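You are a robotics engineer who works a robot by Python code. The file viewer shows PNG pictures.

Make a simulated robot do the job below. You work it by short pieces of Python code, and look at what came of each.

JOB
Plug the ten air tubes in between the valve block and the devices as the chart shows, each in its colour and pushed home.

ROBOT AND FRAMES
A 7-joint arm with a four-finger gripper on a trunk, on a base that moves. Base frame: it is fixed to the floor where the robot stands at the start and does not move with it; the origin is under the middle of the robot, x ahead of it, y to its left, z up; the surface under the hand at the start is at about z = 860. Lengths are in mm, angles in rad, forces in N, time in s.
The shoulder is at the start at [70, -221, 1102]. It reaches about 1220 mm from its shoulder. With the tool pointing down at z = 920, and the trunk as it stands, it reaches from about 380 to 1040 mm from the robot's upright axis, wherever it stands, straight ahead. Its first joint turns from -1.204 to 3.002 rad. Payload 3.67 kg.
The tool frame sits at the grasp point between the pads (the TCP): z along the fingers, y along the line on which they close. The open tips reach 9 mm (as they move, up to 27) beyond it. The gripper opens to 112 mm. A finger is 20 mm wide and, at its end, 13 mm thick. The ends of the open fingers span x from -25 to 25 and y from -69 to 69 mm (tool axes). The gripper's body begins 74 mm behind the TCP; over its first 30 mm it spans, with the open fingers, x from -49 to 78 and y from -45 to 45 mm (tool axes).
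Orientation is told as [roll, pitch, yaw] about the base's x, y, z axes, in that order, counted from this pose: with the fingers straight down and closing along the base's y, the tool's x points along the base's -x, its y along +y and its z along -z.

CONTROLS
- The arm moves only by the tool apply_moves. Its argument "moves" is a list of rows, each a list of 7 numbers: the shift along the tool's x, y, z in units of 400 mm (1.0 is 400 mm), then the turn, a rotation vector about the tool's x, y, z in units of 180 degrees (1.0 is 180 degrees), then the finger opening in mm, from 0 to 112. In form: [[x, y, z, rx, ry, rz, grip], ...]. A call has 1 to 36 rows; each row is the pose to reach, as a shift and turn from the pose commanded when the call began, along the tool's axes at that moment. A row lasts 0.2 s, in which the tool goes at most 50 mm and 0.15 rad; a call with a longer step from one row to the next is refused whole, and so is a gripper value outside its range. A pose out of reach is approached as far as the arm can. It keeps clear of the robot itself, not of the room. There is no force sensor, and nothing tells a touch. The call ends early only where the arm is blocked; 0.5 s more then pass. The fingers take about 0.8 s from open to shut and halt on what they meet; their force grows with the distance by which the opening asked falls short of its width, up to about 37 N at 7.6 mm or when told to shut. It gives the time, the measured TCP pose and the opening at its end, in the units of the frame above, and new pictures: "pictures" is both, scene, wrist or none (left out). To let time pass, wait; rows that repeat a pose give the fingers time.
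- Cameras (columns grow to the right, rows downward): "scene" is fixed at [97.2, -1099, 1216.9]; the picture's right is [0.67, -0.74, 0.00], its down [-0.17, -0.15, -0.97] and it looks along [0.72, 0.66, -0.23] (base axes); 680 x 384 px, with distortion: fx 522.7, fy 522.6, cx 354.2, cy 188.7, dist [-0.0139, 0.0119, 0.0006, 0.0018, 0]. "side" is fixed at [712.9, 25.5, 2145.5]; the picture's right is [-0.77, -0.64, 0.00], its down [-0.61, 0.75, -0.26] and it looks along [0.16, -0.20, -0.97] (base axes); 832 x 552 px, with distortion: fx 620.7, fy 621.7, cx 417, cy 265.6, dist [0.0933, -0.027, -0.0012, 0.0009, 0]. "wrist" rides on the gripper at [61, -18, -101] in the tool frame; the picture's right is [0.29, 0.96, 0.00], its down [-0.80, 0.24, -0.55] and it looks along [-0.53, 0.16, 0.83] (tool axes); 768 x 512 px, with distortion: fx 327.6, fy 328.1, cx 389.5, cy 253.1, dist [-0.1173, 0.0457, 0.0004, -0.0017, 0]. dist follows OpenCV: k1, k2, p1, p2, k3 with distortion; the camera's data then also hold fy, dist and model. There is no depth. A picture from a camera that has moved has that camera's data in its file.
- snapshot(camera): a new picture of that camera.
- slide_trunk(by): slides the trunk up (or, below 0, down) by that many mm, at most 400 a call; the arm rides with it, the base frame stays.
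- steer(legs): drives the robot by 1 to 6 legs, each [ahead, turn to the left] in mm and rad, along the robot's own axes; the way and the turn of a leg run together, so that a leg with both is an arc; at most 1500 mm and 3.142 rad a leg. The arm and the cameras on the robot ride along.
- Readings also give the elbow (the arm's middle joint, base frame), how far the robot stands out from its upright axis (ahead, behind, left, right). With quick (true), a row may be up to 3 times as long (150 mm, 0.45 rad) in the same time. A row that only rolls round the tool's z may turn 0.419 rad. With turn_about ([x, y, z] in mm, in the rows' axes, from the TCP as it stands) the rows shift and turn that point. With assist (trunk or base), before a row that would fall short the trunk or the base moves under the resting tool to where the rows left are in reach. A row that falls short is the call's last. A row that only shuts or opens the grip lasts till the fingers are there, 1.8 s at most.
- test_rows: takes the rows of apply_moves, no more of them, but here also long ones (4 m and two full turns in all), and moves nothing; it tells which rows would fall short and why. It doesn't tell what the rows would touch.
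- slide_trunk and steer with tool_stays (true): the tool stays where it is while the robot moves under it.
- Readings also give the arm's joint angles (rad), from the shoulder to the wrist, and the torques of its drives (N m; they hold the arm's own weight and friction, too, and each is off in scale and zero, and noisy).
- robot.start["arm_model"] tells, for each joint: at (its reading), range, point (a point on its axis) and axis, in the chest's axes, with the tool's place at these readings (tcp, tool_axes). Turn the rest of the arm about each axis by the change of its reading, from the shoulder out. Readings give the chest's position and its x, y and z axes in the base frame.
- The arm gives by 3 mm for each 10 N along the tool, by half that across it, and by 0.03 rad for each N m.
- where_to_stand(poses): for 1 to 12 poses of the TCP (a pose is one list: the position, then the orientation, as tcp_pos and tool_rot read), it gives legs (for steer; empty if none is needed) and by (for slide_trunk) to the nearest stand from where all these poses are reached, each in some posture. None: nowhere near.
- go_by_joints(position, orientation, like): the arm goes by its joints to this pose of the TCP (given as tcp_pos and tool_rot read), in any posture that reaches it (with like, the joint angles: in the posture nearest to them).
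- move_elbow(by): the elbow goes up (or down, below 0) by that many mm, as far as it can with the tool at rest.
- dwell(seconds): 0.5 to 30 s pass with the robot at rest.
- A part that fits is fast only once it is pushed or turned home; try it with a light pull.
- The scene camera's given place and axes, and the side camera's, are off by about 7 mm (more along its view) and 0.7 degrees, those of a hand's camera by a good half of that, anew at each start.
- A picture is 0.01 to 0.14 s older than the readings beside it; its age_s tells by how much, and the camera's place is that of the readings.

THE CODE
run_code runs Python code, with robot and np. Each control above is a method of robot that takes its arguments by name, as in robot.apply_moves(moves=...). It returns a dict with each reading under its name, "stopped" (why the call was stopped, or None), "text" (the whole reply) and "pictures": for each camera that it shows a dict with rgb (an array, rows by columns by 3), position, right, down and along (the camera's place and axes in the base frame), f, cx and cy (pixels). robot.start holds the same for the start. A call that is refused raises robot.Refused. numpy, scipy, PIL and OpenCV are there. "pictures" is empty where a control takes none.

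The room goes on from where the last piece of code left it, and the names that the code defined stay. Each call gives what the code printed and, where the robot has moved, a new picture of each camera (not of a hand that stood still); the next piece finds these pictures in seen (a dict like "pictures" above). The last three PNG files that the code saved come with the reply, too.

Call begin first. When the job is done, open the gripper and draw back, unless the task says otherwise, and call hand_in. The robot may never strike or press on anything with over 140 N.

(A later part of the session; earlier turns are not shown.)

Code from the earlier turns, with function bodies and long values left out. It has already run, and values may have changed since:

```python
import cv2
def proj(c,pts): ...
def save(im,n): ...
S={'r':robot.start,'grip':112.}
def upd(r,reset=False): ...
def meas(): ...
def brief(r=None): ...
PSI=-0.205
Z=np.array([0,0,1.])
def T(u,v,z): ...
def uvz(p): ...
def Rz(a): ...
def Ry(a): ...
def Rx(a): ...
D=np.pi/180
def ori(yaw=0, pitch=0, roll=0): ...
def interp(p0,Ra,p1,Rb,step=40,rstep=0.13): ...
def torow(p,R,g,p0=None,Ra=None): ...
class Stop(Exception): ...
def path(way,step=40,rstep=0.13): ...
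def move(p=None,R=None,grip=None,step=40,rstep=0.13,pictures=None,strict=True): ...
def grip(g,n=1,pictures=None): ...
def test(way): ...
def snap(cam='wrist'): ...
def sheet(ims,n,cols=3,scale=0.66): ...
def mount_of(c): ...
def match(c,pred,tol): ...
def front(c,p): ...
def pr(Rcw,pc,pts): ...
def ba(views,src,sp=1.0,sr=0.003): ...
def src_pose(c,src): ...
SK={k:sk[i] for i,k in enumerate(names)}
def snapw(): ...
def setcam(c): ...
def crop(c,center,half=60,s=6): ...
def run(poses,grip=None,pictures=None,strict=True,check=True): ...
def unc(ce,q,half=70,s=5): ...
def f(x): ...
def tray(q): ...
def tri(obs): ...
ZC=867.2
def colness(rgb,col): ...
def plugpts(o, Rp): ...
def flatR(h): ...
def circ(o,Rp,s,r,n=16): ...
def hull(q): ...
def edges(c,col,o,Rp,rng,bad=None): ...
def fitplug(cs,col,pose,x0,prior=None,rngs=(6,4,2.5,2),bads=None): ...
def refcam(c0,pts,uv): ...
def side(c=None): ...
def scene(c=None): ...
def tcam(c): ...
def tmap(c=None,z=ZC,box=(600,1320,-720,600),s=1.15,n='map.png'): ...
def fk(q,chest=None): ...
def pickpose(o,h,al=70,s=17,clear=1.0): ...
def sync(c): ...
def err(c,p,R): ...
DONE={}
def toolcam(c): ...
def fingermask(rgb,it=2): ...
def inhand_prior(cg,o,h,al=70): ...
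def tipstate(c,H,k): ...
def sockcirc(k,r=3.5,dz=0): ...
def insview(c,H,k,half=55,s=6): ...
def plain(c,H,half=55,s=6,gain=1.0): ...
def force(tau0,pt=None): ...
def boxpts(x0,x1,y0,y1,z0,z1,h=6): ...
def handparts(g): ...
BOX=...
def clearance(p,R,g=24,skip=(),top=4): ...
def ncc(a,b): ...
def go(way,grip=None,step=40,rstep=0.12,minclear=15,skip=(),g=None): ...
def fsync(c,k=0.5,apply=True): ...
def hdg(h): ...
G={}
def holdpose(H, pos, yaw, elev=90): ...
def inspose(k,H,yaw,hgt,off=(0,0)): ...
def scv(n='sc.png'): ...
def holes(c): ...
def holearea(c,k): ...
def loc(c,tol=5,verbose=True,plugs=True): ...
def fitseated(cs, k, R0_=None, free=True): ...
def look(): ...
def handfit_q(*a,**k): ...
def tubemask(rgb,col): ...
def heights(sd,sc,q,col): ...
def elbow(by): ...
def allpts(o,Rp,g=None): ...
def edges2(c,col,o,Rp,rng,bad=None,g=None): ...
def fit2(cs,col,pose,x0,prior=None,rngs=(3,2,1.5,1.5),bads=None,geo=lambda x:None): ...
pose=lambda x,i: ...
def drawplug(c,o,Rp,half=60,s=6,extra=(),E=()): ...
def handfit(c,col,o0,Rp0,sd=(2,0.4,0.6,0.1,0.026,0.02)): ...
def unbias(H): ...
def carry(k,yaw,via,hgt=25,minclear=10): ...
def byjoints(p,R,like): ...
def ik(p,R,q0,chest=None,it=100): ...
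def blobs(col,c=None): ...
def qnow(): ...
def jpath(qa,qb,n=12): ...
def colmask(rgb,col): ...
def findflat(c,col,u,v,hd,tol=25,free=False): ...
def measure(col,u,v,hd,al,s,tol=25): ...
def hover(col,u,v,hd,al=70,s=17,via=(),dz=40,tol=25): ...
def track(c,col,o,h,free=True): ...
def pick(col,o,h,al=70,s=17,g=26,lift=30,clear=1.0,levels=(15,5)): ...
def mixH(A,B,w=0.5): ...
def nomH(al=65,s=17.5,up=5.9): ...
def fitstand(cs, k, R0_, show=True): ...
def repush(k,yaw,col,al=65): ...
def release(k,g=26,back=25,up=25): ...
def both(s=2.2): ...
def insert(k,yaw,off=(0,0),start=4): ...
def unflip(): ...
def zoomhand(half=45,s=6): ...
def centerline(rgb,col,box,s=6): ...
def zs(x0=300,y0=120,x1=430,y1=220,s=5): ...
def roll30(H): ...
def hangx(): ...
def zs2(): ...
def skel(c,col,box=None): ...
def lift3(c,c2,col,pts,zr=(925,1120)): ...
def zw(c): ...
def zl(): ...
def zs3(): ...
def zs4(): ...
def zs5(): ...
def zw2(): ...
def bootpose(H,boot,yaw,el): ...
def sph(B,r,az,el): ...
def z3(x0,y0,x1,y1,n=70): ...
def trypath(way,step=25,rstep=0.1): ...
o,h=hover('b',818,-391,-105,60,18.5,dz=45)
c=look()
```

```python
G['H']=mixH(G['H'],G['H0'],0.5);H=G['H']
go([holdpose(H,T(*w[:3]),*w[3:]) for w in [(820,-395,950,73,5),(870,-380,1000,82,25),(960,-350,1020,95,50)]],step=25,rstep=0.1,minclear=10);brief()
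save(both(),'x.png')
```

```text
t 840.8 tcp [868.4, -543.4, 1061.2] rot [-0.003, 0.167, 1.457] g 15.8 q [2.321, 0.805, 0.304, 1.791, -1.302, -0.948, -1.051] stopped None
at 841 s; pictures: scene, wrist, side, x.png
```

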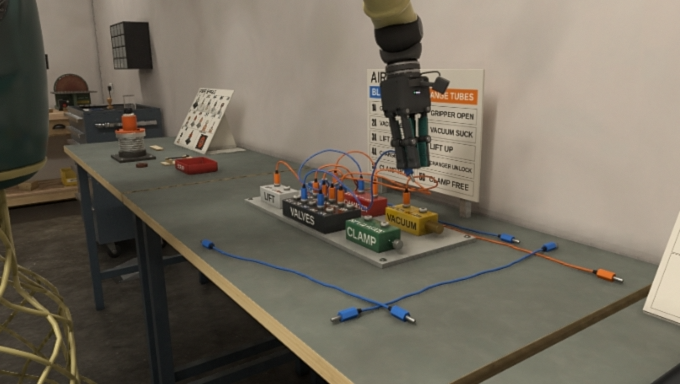

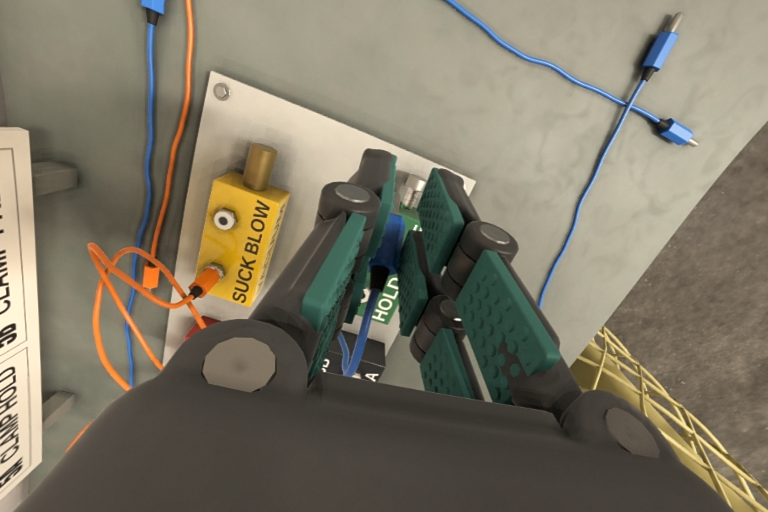

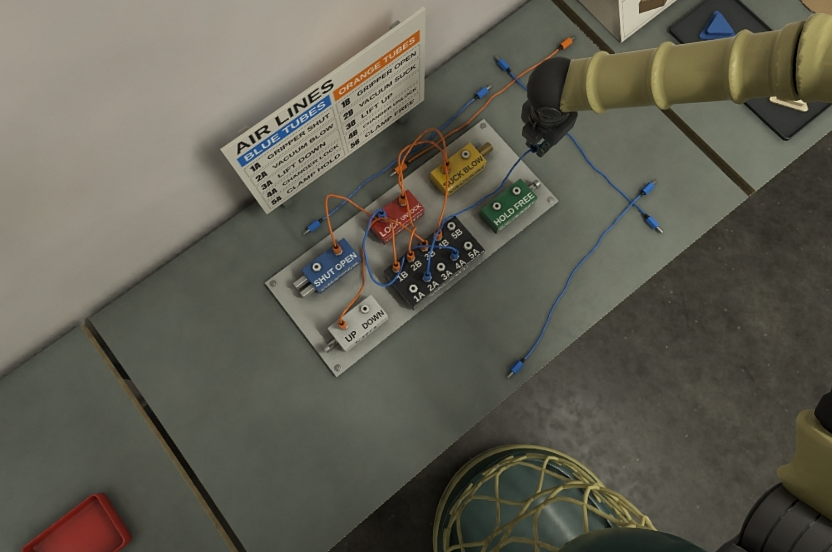

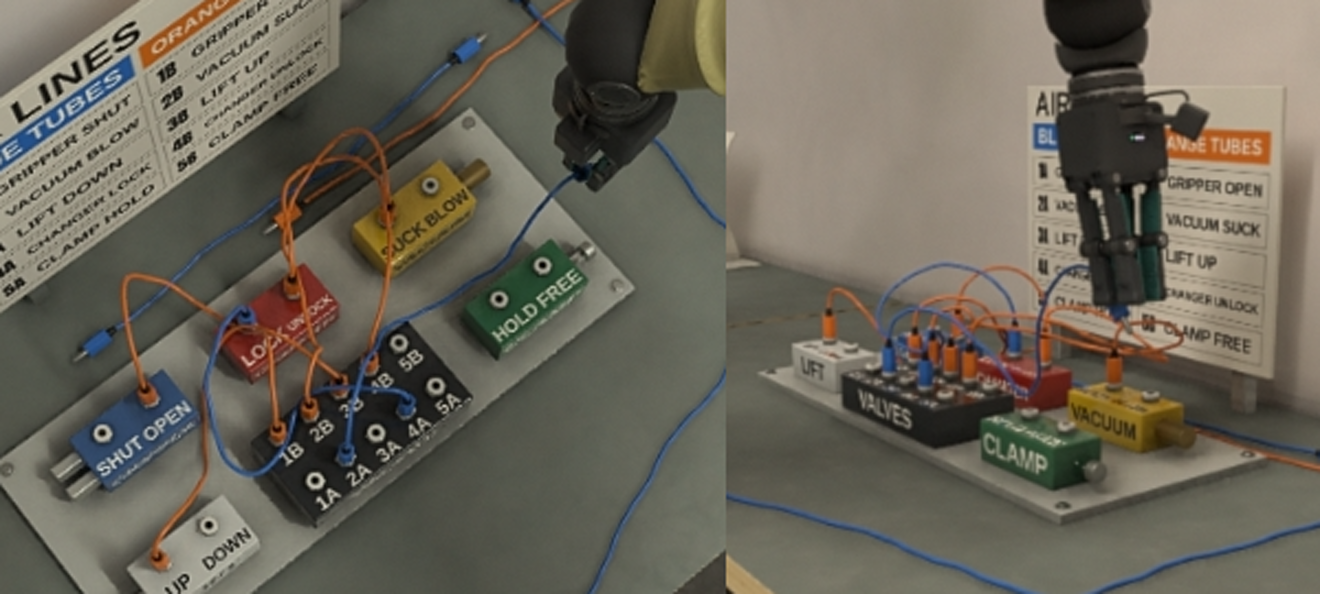

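```python
c=carry('BLOW',92,[(1030,-335,1010,95,65),(1071,-295,985,92,85)],hgt=14,minclear=3)
save(both(),'x.png')
```

```text
final clear [(6.1, 'finger', 'vac'), (9.4, 'finger', 'vacrod'), (39.5, 'finger', 'SUCK')]
t 843.2 tcp [987.9, -509.9, 976.9] rot [-0.004, -0.529, 1.406] g 15.8 q [1.794, 0.881, 0.785, 1.292, -0.602, -1.002, -1.679] stopped None
elbow [ 660. -487. 1399.]
(array([ 0.01351627,  2.31859004, 13.40599917]), array([-0.01, -0.04])) 3
hand: shift [-0.08 -0.18  0.02] turn deg [ 2.8 -1.4 -0.3] res 0.16 84 tip [-1.78  0.34 52.06]
was [-2.15  0.17 52.3 ]
at 843 s; pictures: scene, wrist, side, sc.png, b.png, x.png
```

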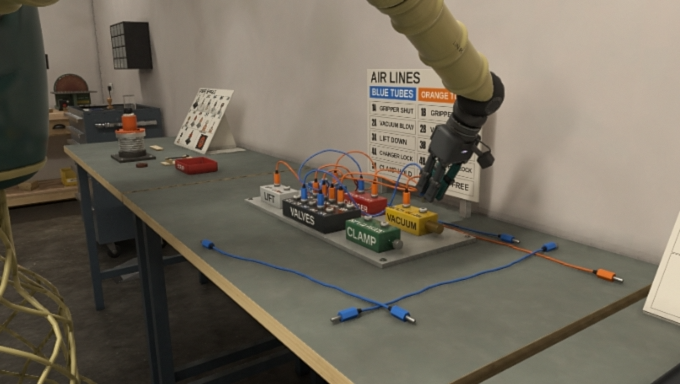

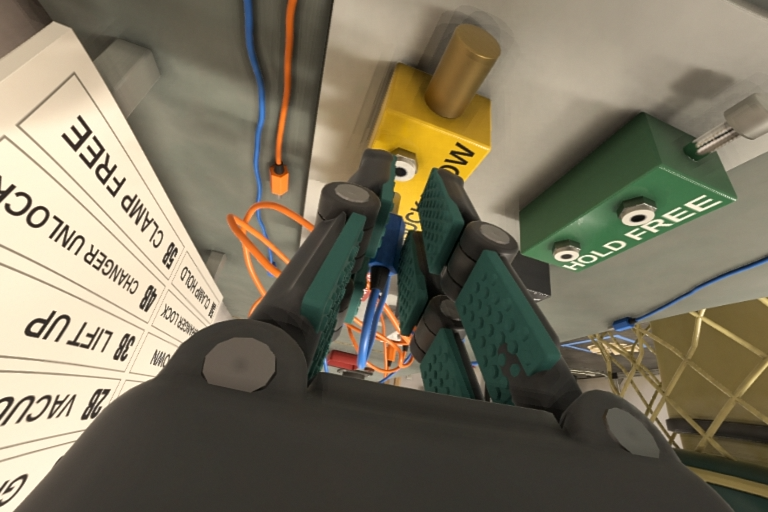

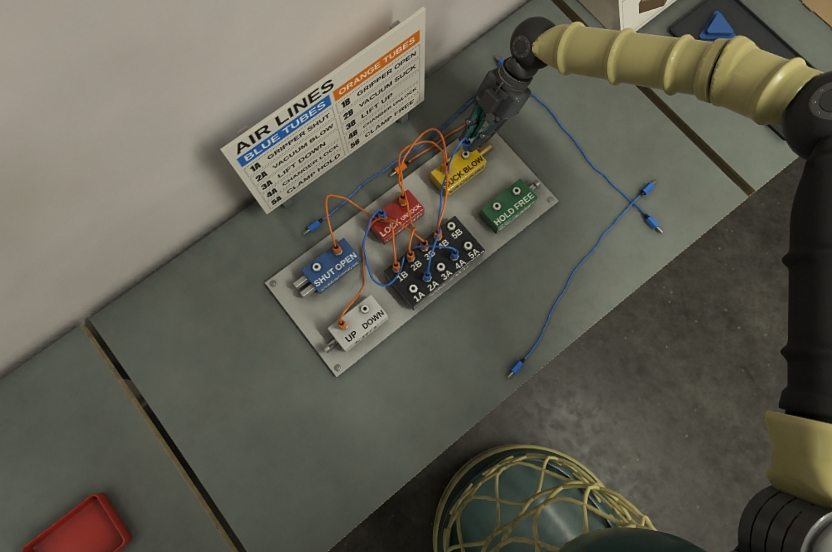

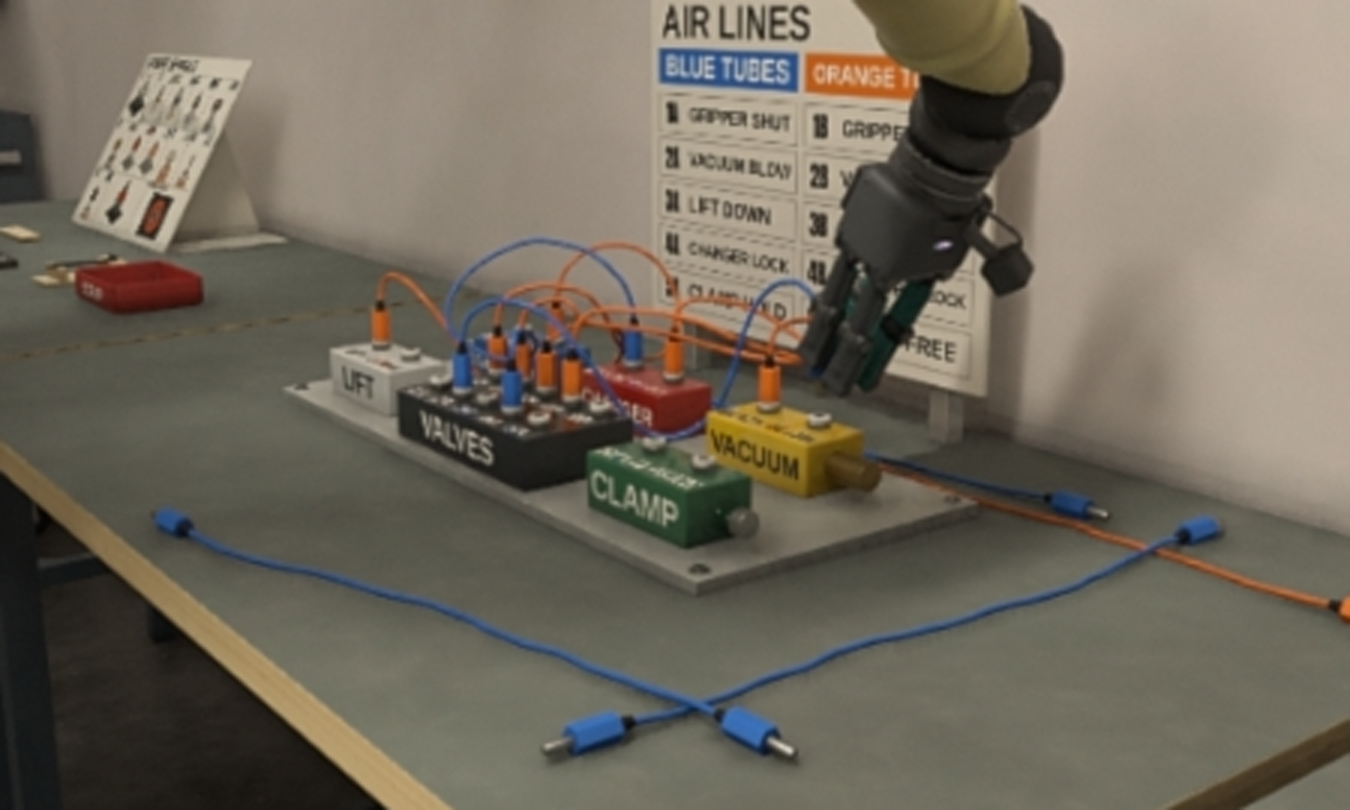

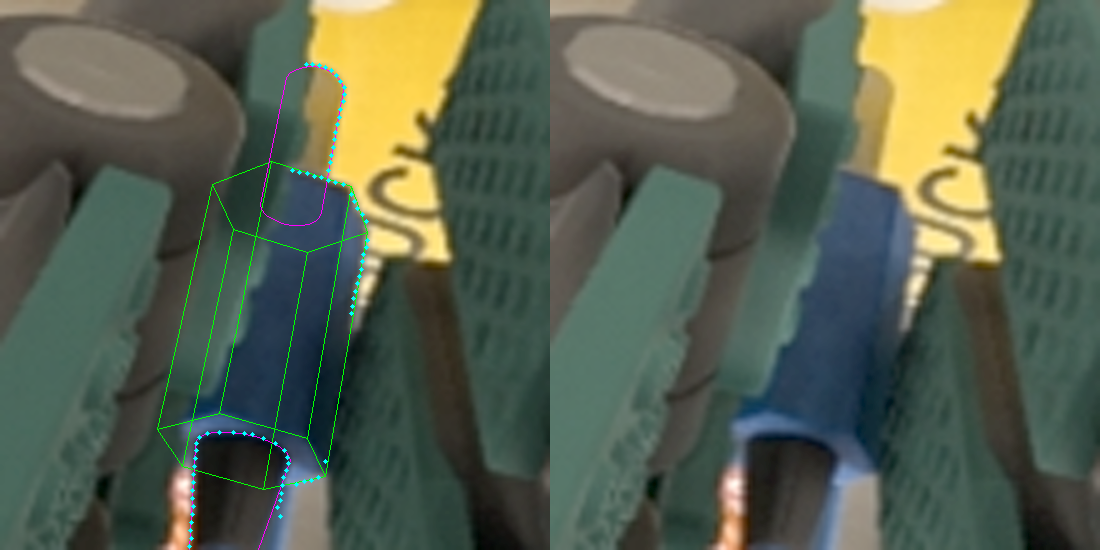

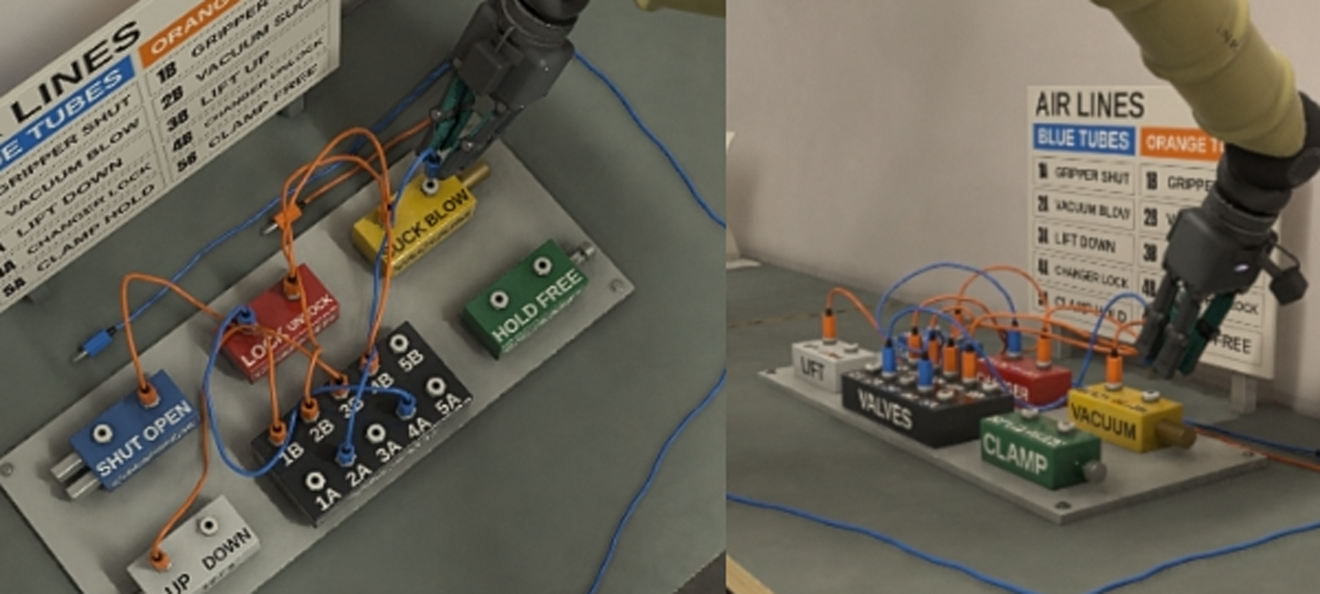

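```python
G['H']=mixH(G['H'],G['H3'],0.5)
ok=insert('BLOW',92)
if ok:
    c=release('BLOW',26,25,25);sheet([G['seat']],'b.png',1,1)
```

```text
above [0.95 1.19 4.71] [ 0.12 -0.06] 2
above [-0.54  0.    3.99] [0.16 0.01] 2
-4 tip [-0.67  0.23 -1.37] refit [-0.72  0.22 -1.44] F [2.4 1.3 2.4] w 15.8 n 2
NOT ENTERED
at 848 s; pictures: scene, wrist, side, a.png
```

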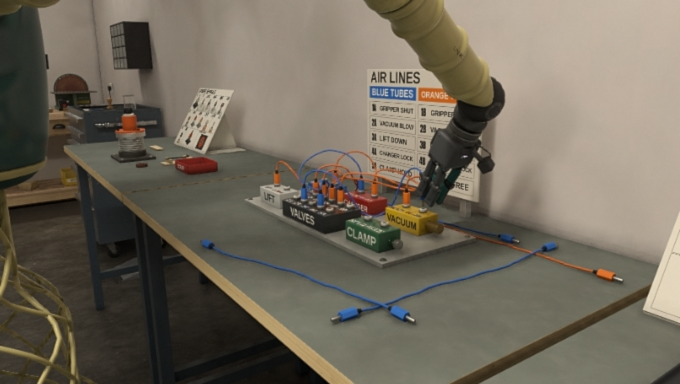

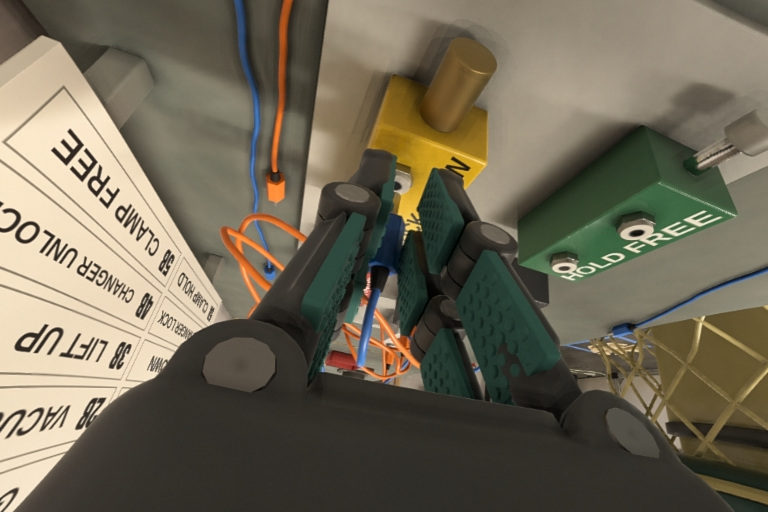

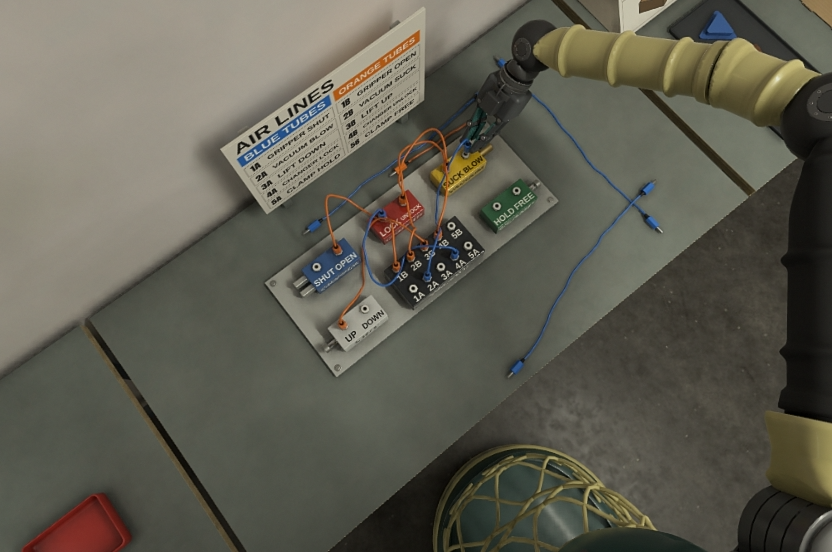

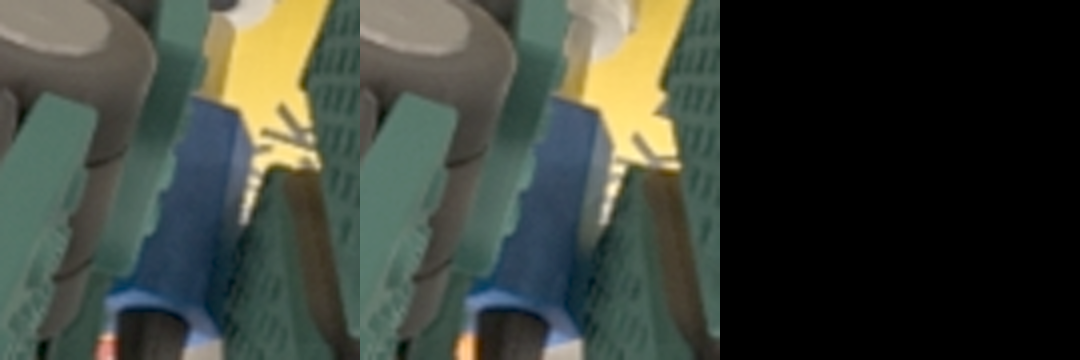

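```python
c=look();print(c['n'],tipstate(c,G['H'],'BLOW'))
def ring(k,r,dz=0): 
    a=np.linspace(0,2*np.pi,33);return SK[k]+np.c_[r*np.cos(a),r*np.sin(a),dz+0*a]
def sockview(c,k,half=30,s=12):
    im,(x0,y0,s)=crop(c,proj(c,SK[k])[0],half,s);im=(255*(im/255.)**0.8).astype('u1')
    tf=lambda q:((q-[x0,y0]+.5)*s-.5).round().astype(np.int32)
    for r in(3.2,7): cv2.polylines(im,[tf(proj(c,ring(k,r)))],True,(255,0,0),1)
    return im
sheet([sockview(c,k,22,10) for k in('BLOW','HOLD','FREE')],'a.png',3,1)
```

```text
2 (array([-0.58516253, -0.25503462,  5.57045207]), array([ 0.16, -0.06]))
at 848 s; pictures: a.png
```

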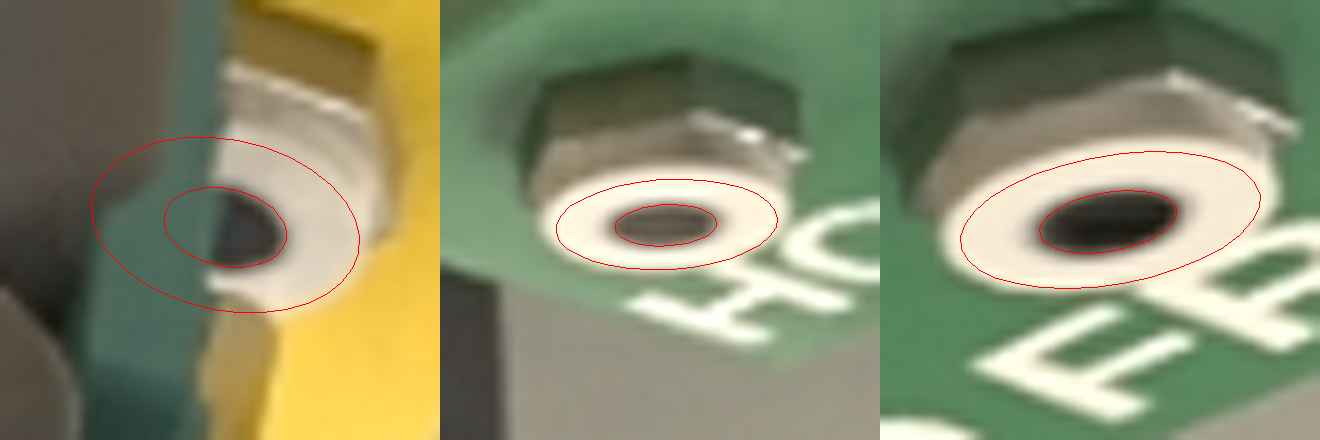

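```python
H=G['H'];k='BLOW'
p,R=inspose(k,H,92,0)
def tipview(c,H,k,half=24,s=9):
    im=sockview(c,k,half,s);x0,y0,s=crop(c,proj(c,SK[k])[0],half,s)[1]
    tf=lambda q:((q-[x0,y0]+.5)*s-.5).round().astype(np.int32)
    q=tf(proj(c,allpts(c['p']+c['R']@H[0],c['R']@H[1])));cv2.polylines(im,[cv2.convexHull(q[12:52])],True,(255,0,255),1)
    return im
ims=[]
for i in range(2):
    c=look();fsync(c,0.6);move(p+[0,0,2.5],R,step=4);c=look();print(tipstate(c,H,k),c['n'])
ims.append(tipview(c,H,k));fsync(c,0.5);tau0=np.array(S['r']['joint torques'])
for hg in(0,-2.5,-5):
    move(p+[0,0,hg],R,step=2,strict=False);c=look();print(hg,tipstate(c,H,k),c['n'],force(tau0));ims.append(tipview(c,H,k))
sheet(ims,'a.png',4,1)
```

```text
(array([0.45217202, 0.09254871, 3.67920344]), array([-0.28,  0.36])) 2
(array([ 0.25502614, -0.50939057,  2.5403514 ]), array([0.12, 0.09])) 2
0 (array([ 0.11174752, -0.05100079, -0.44648516]), array([-0.11, -0.13])) 2 [-0.  -0.3 -0.3]
-2.5 (array([ 0.22601769,  0.09910102, -2.20827135]), array([ 0.03, -0.04])) 2 [0.8 0.6 0.5]
-5 (array([ 0.61996159,  0.42965111, -4.20703075]), array([ 0.06, -0.01])) 2 [2.5 0.7 1.1]
at 851 s; pictures: scene, wrist, side, a.png
```

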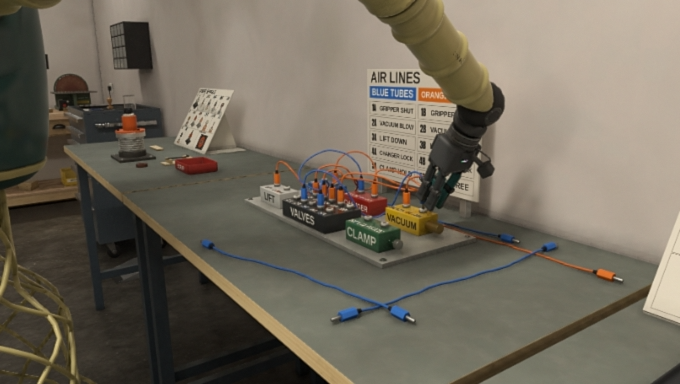

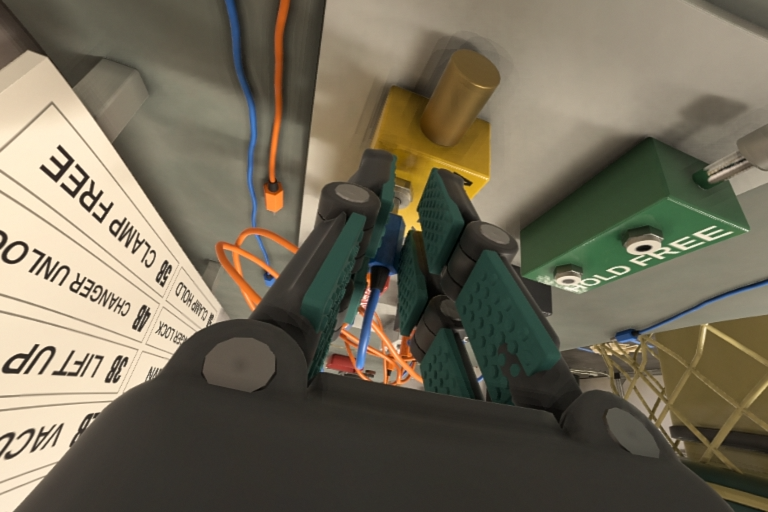

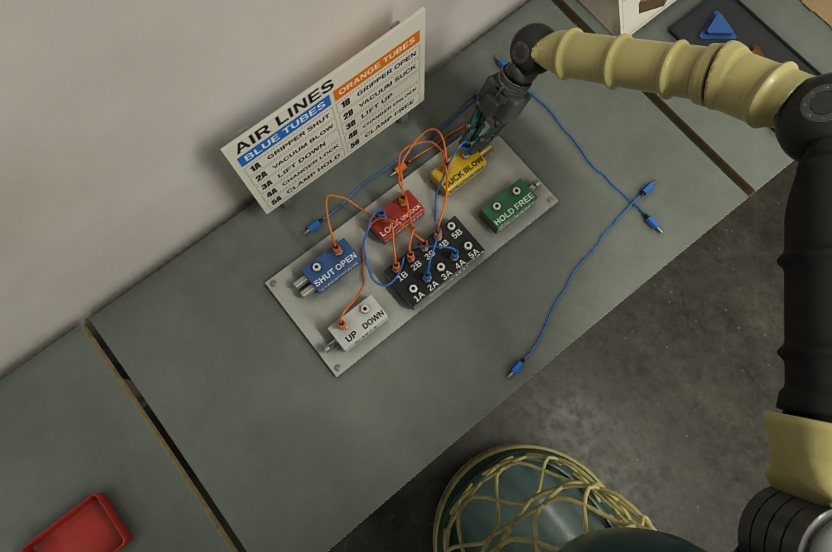

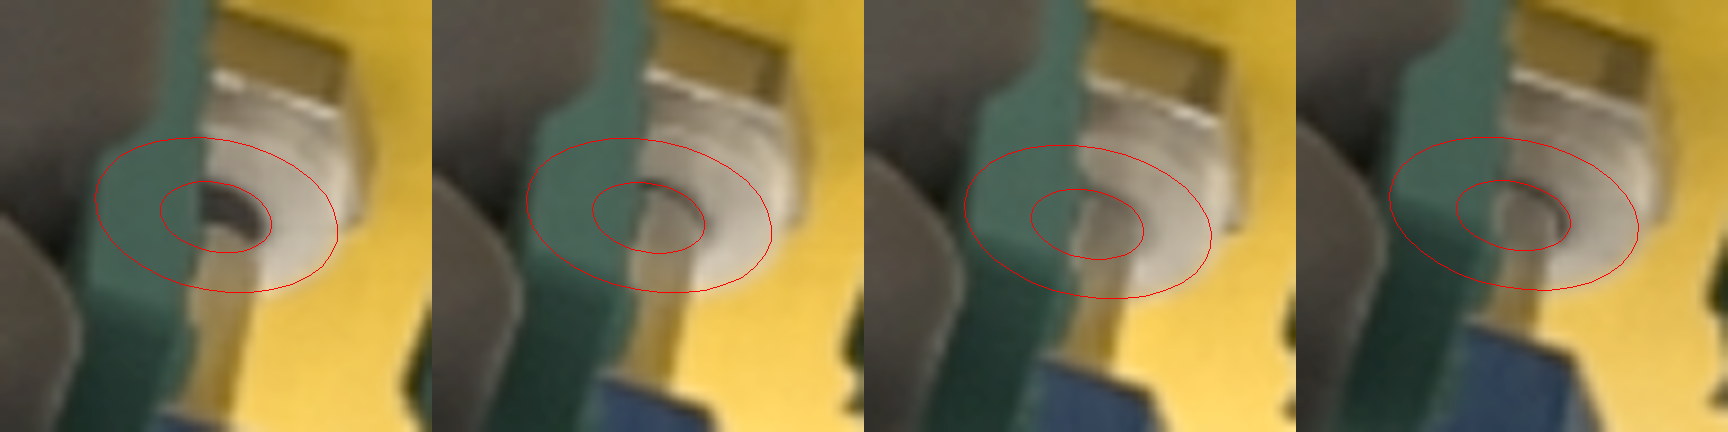

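```python
def finish(k,yaw,tau0,off=(0,0),first=-9):
    H=G['H'];col=G['col'];ims=[];p,R=inspose(k,H,yaw,0,off)
    def step(hg):
        move(p+[0,0,hg],R,step=2,strict=False);c=look();F=force(tau0);ts=tipstate(c,H,k)
        o,Rp=handfit_q(c,col,*H);ts2=tipstate(c,(o,Rp),k)
        print(hg,'tip',ts[0].round(2),'refit',ts2[0].round(2),'F',F,'w',S['r']['gripper_width'],'n',c['n']);ims.append(plain(c,H,45,5));G['c']=c
        return ts2[0][2],F[2],c
    try:
        d,F,c=step(first)
        if d>-5.5 or F>12: print('STUCK');return False
        d2,F,c=step(-24)
        if F<13: d2,F,c=step(-26)
        if d2>-15.2: print('NOT HOME');return False
        d3,F,c=step(-13.5)
        if d3>d2+1.2: print('PULLED UP');return False
        step(-23)
        move(p+[0,0,-17],R,step=2,strict=False)
        DONE[k]=col;G['Rw']=c['R']@H[1];print(k,'HOME')
        return True
    finally: sheet(ims[-6:],'a.png',3,0.8)
ok=finish('BLOW',92,tau0)
if ok:
    c=release('BLOW',26,25,25);sheet([G['seat']],'b.png',1,1)
```

```text
-9 tip [ 1.05  0.03 -7.64] refit [ 0.84  0.29 -7.85] F [3.1 1.6 2.3] w 15.8 n 1
-24 tip [  0.98   0.26 -16.34] refit [  1.15   0.34 -16.38] F [ 2.8  1.3 14.4] w 15.8 n 1
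-13.5 tip [  0.84   0.14 -16.25] refit [  1.09   0.25 -16.28] F [ 4.2  0.6 -4.9] w 15.8 n 1
-23 tip [  1.02   0.05 -16.14] refit [  1.25   0.24 -16.1 ] F [-1.8  2.3 13. ] w 15.8 n 1
BLOW HOME
BLOW offset [ 0.48  0.22 -0.35] roll 43.3 tilt [0.1 0.5] res 0.16 101
at 859 s; pictures: scene, wrist, side, a.png, b.png
```

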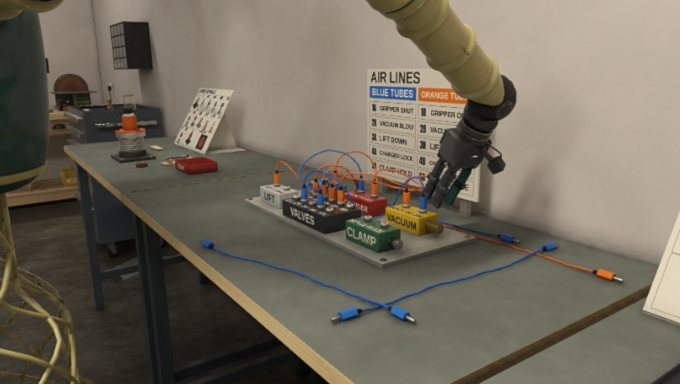

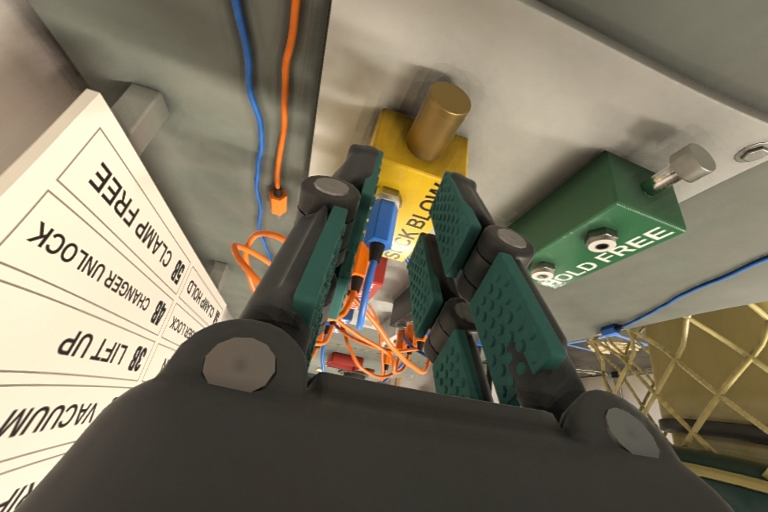

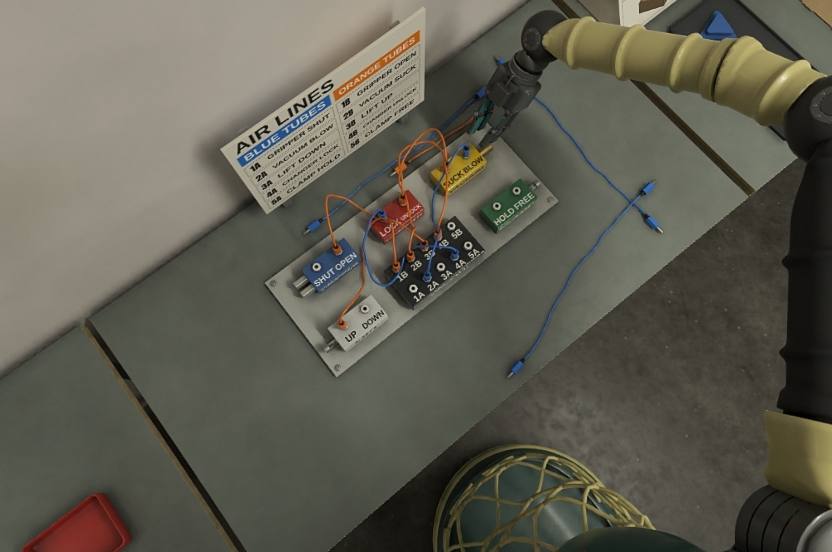

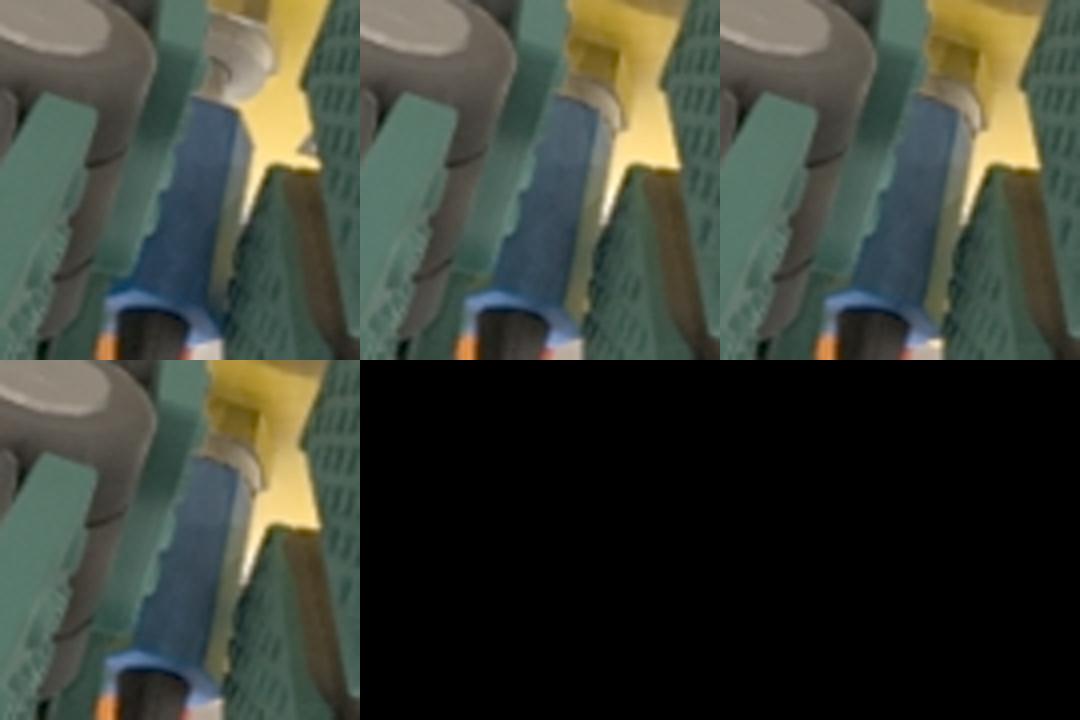

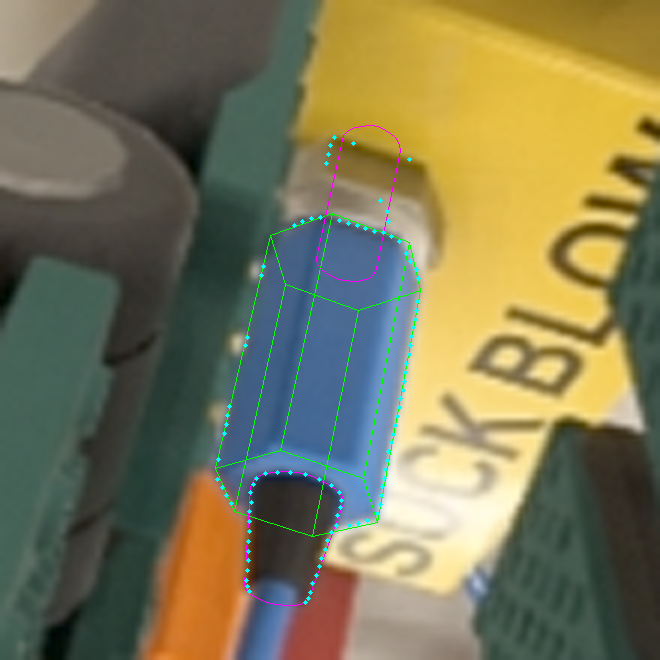

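```python
move(S['p']+G['x']*50+30*Z,step=20)
go([(T(1000,-420,1150),ori(80,0)),(T(800,-330,1150),ori(20,10))],grip=44);brief()
print(blobs('b'))
save(both(),'x.png')
```

```text
t 863.5 tcp [716.0, -484.2, 1149.9] rot [-0.005, 0.18, 0.145] g 43.5 q [2.742, 0.817, 0.044, 2.089, -1.051, -1.075, 0.162] stopped None
b [1199. -498.] axis 177 1125
b [1176. -415.] axis 96 1090
b [1166.   69.] axis 93 1042
b [1104.  -58.] axis 90 177
b [1051.  117.] axis 93 1435
b [1052.   69.] axis 87 388
b [1051.   51.] axis 90 317
b [ 967. -102.] axis 90 363
b [ 928. -124.] axis 141 566
b [927. -49.] axis 131 479
b [ 775. -539.] axis 97 1037
b [ 773. -490.] axis 64 233
b [ 715. -492.] axis 177 1083
b [666. -68.] axis 98 980
None
at 863 s; pictures: scene, wrist, side, x.png
```

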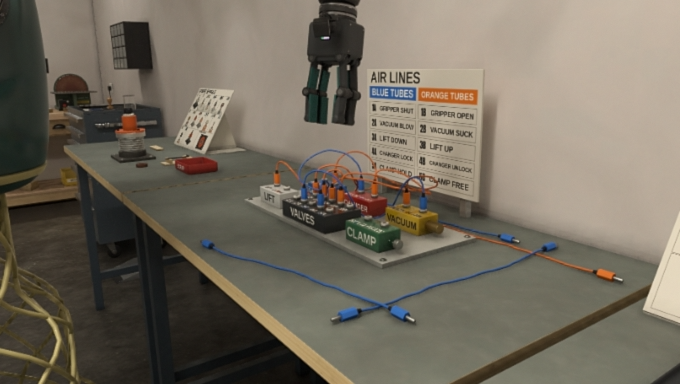

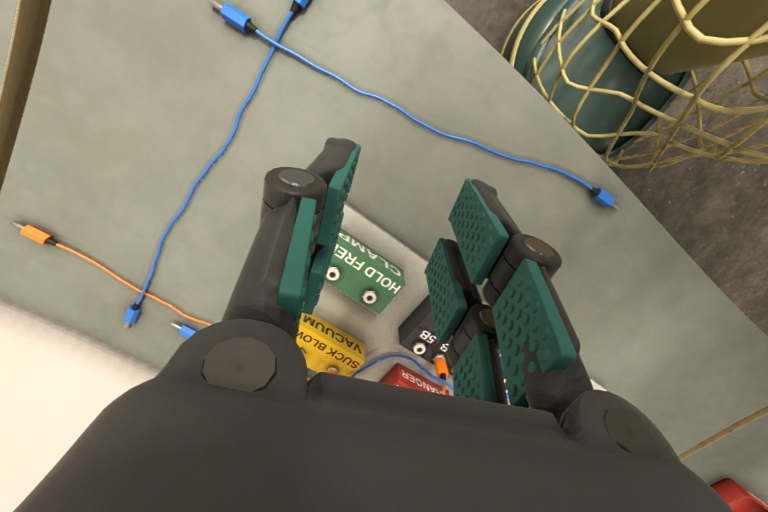

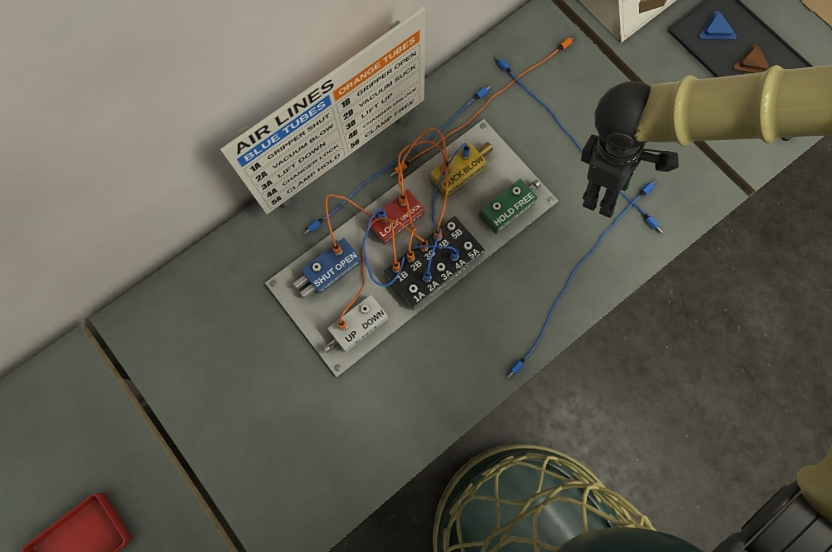

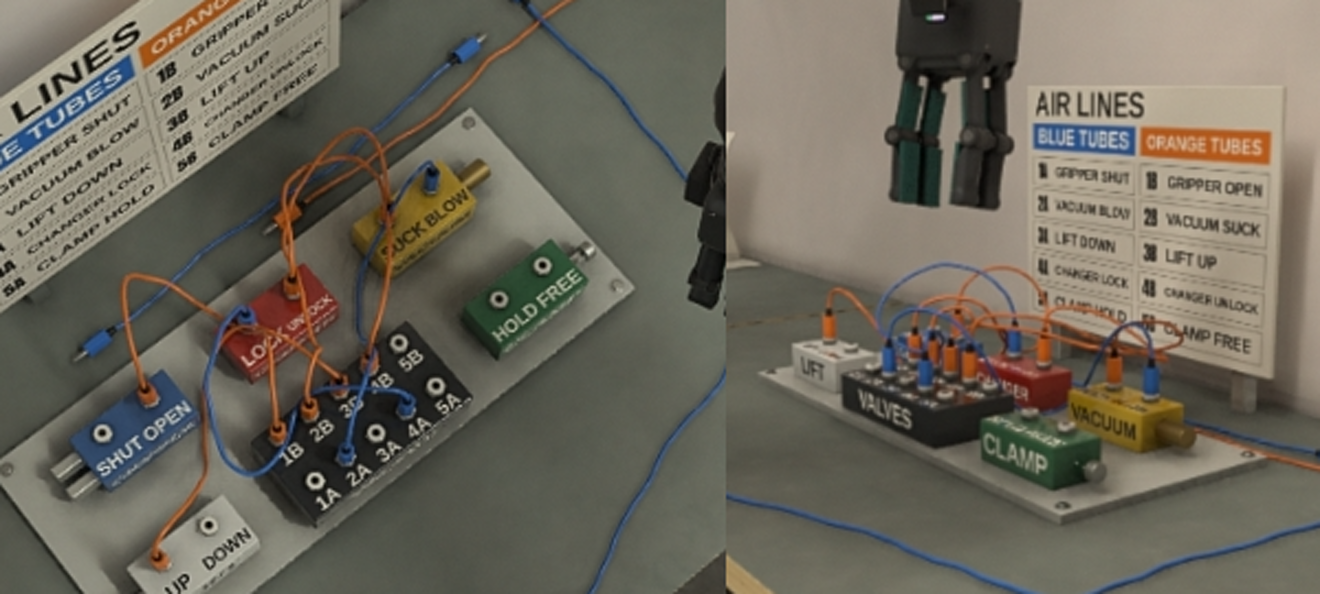

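```python
hd=98;o_=T(666,-68,ZC)+13*flatR(PSI+hd*D)[:,0];p,R=pickpose(o_,PSI+hd*D,60,18.5)
way=[(T(740,-200,1100),ori(-45,30)),(p+[0,0,110],R),(p+[0,0,40],R)]
print(trypath(way))
```

```text
every row is in reach
at 863 s; pictures: scene, wrist, side
```

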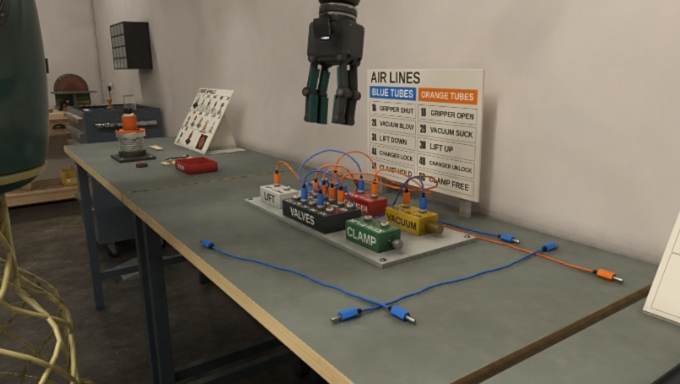

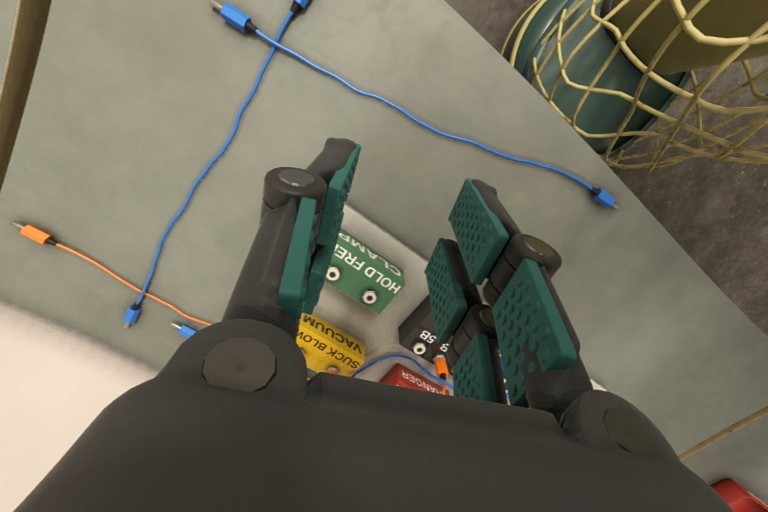

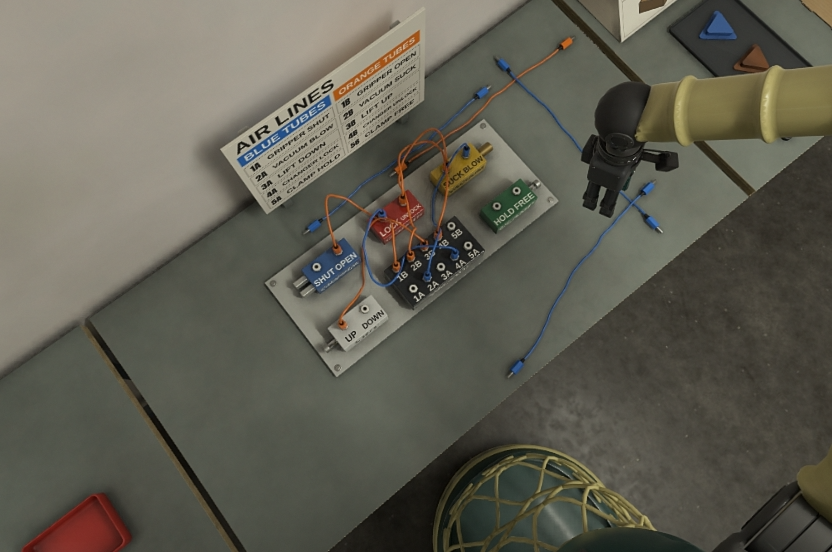

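```python
o,h=hover('b',666,-68,98,60,18.5,via=way[:1])
```

```text
t 867.8 tcp [634.4, -218.7, 935.6] rot [-0.004, 1.047, -1.642] g 43.5 q [1.93, 1.152, 0.368, 2.215, -0.152, -0.482, 0.909] stopped None
elbow [ 534. -572. 1390.]
plug front [664.  -53.1 867.2] heading 97.5 res 0.1 121
  free fit: shift [ 0.   0.2 -0.5] yaw,pitch,roll [-0.1  0.5 -0.7] res 0.09
clear [(22.9, 'knuckle', 'table'), (35.5, 'body', 'table'), (71.4, 'flange', 'table')]
at 868 s; pictures: scene, wrist, side, a.png
```

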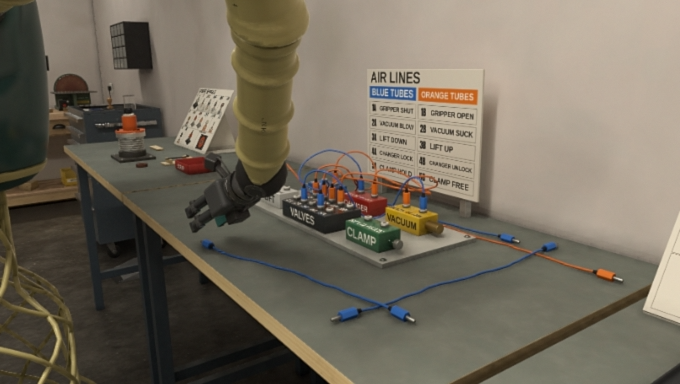

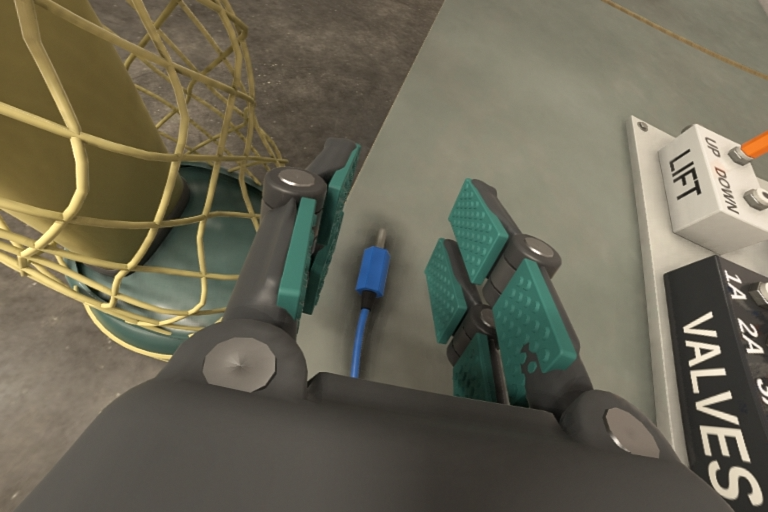

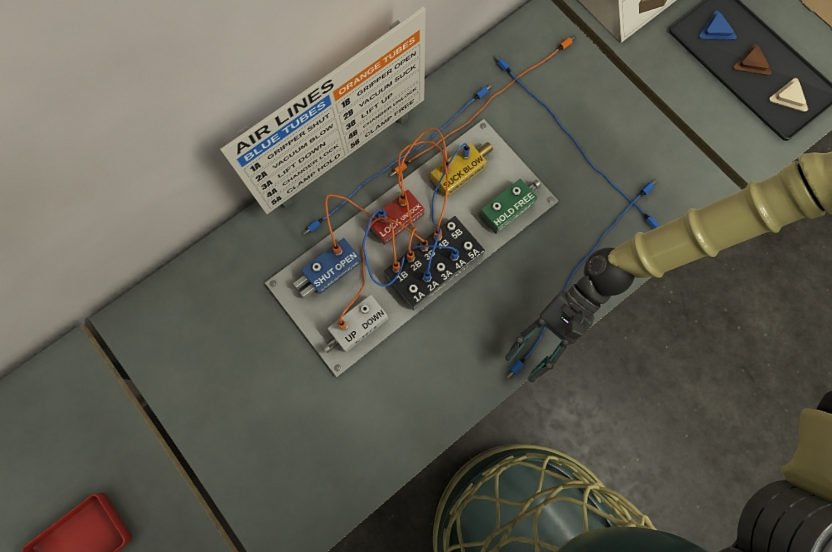

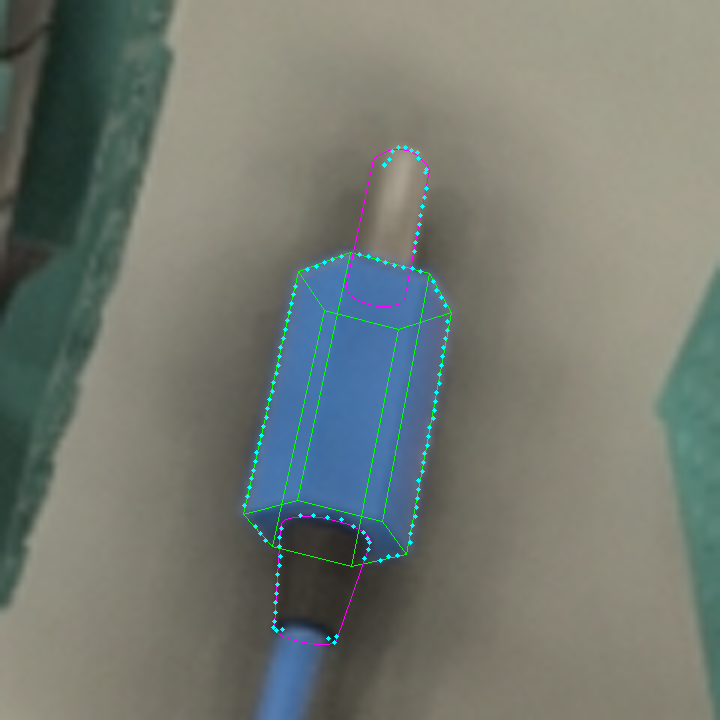

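```python
pick('b',o,h,60,18.5,g=26,lift=15,levels=(15,5))
G['H']=mixH(G['H'],G['H0'],0.5);H=G['H']
go([holdpose(H,T(*w[:3]),*w[3:]) for w in [(675,0,890,-88,0),(695,70,890,-97,0)]],step=12,rstep=0.05,minclear=8);brief()
scv()
```

```text
plug front [664.3 -54.9 867.2] heading 97.5 res 0.19 n 138 | free dz -1.3 ypr [ 0.  -0.8 -1.3] res 0.14
 err (array([ 1.49, -1.59, -1.96]), array([-0.0053, -0.0017,  0.0009]))
plug front [664.9 -54.4 867.2] heading 97.4 res 0.18 n 144 | free dz -1.4 ypr [ 0.   0.1 -0.4] res 0.09
 err (array([ 0.85,  0.34, -0.31]), array([ 0.0014,  0.0038, -0.0014]))
 err (array([-0.49,  0.46,  1.02]), array([0.0019, 0.0037, 0.0014])) F [ 1.   4.6 -3.1]
plug front [664.4 -54.2 867.2] heading 97.6 res 0.17 n 141 | free dz -1.2 ypr [ 0.1  0.1 -0.8] res 0.10
width 16.1
width 16.1
hand: shift [ 0.6  -0.27 -0.46] turn deg [ 1.5 -0.5  0.5] res 0.16 89 tip [-2.990e+00 -5.000e-02  5.326e+01]
t 874.8 tcp [684.9, -97.4, 918.0] rot [0.005, 1.039, -1.889] g 16.1 q [1.475, 1.058, 0.843, 2.295, 0.096, -0.005, 0.827] stopped None
at 875 s; pictures: scene, wrist, side, a.png, sc.png
```

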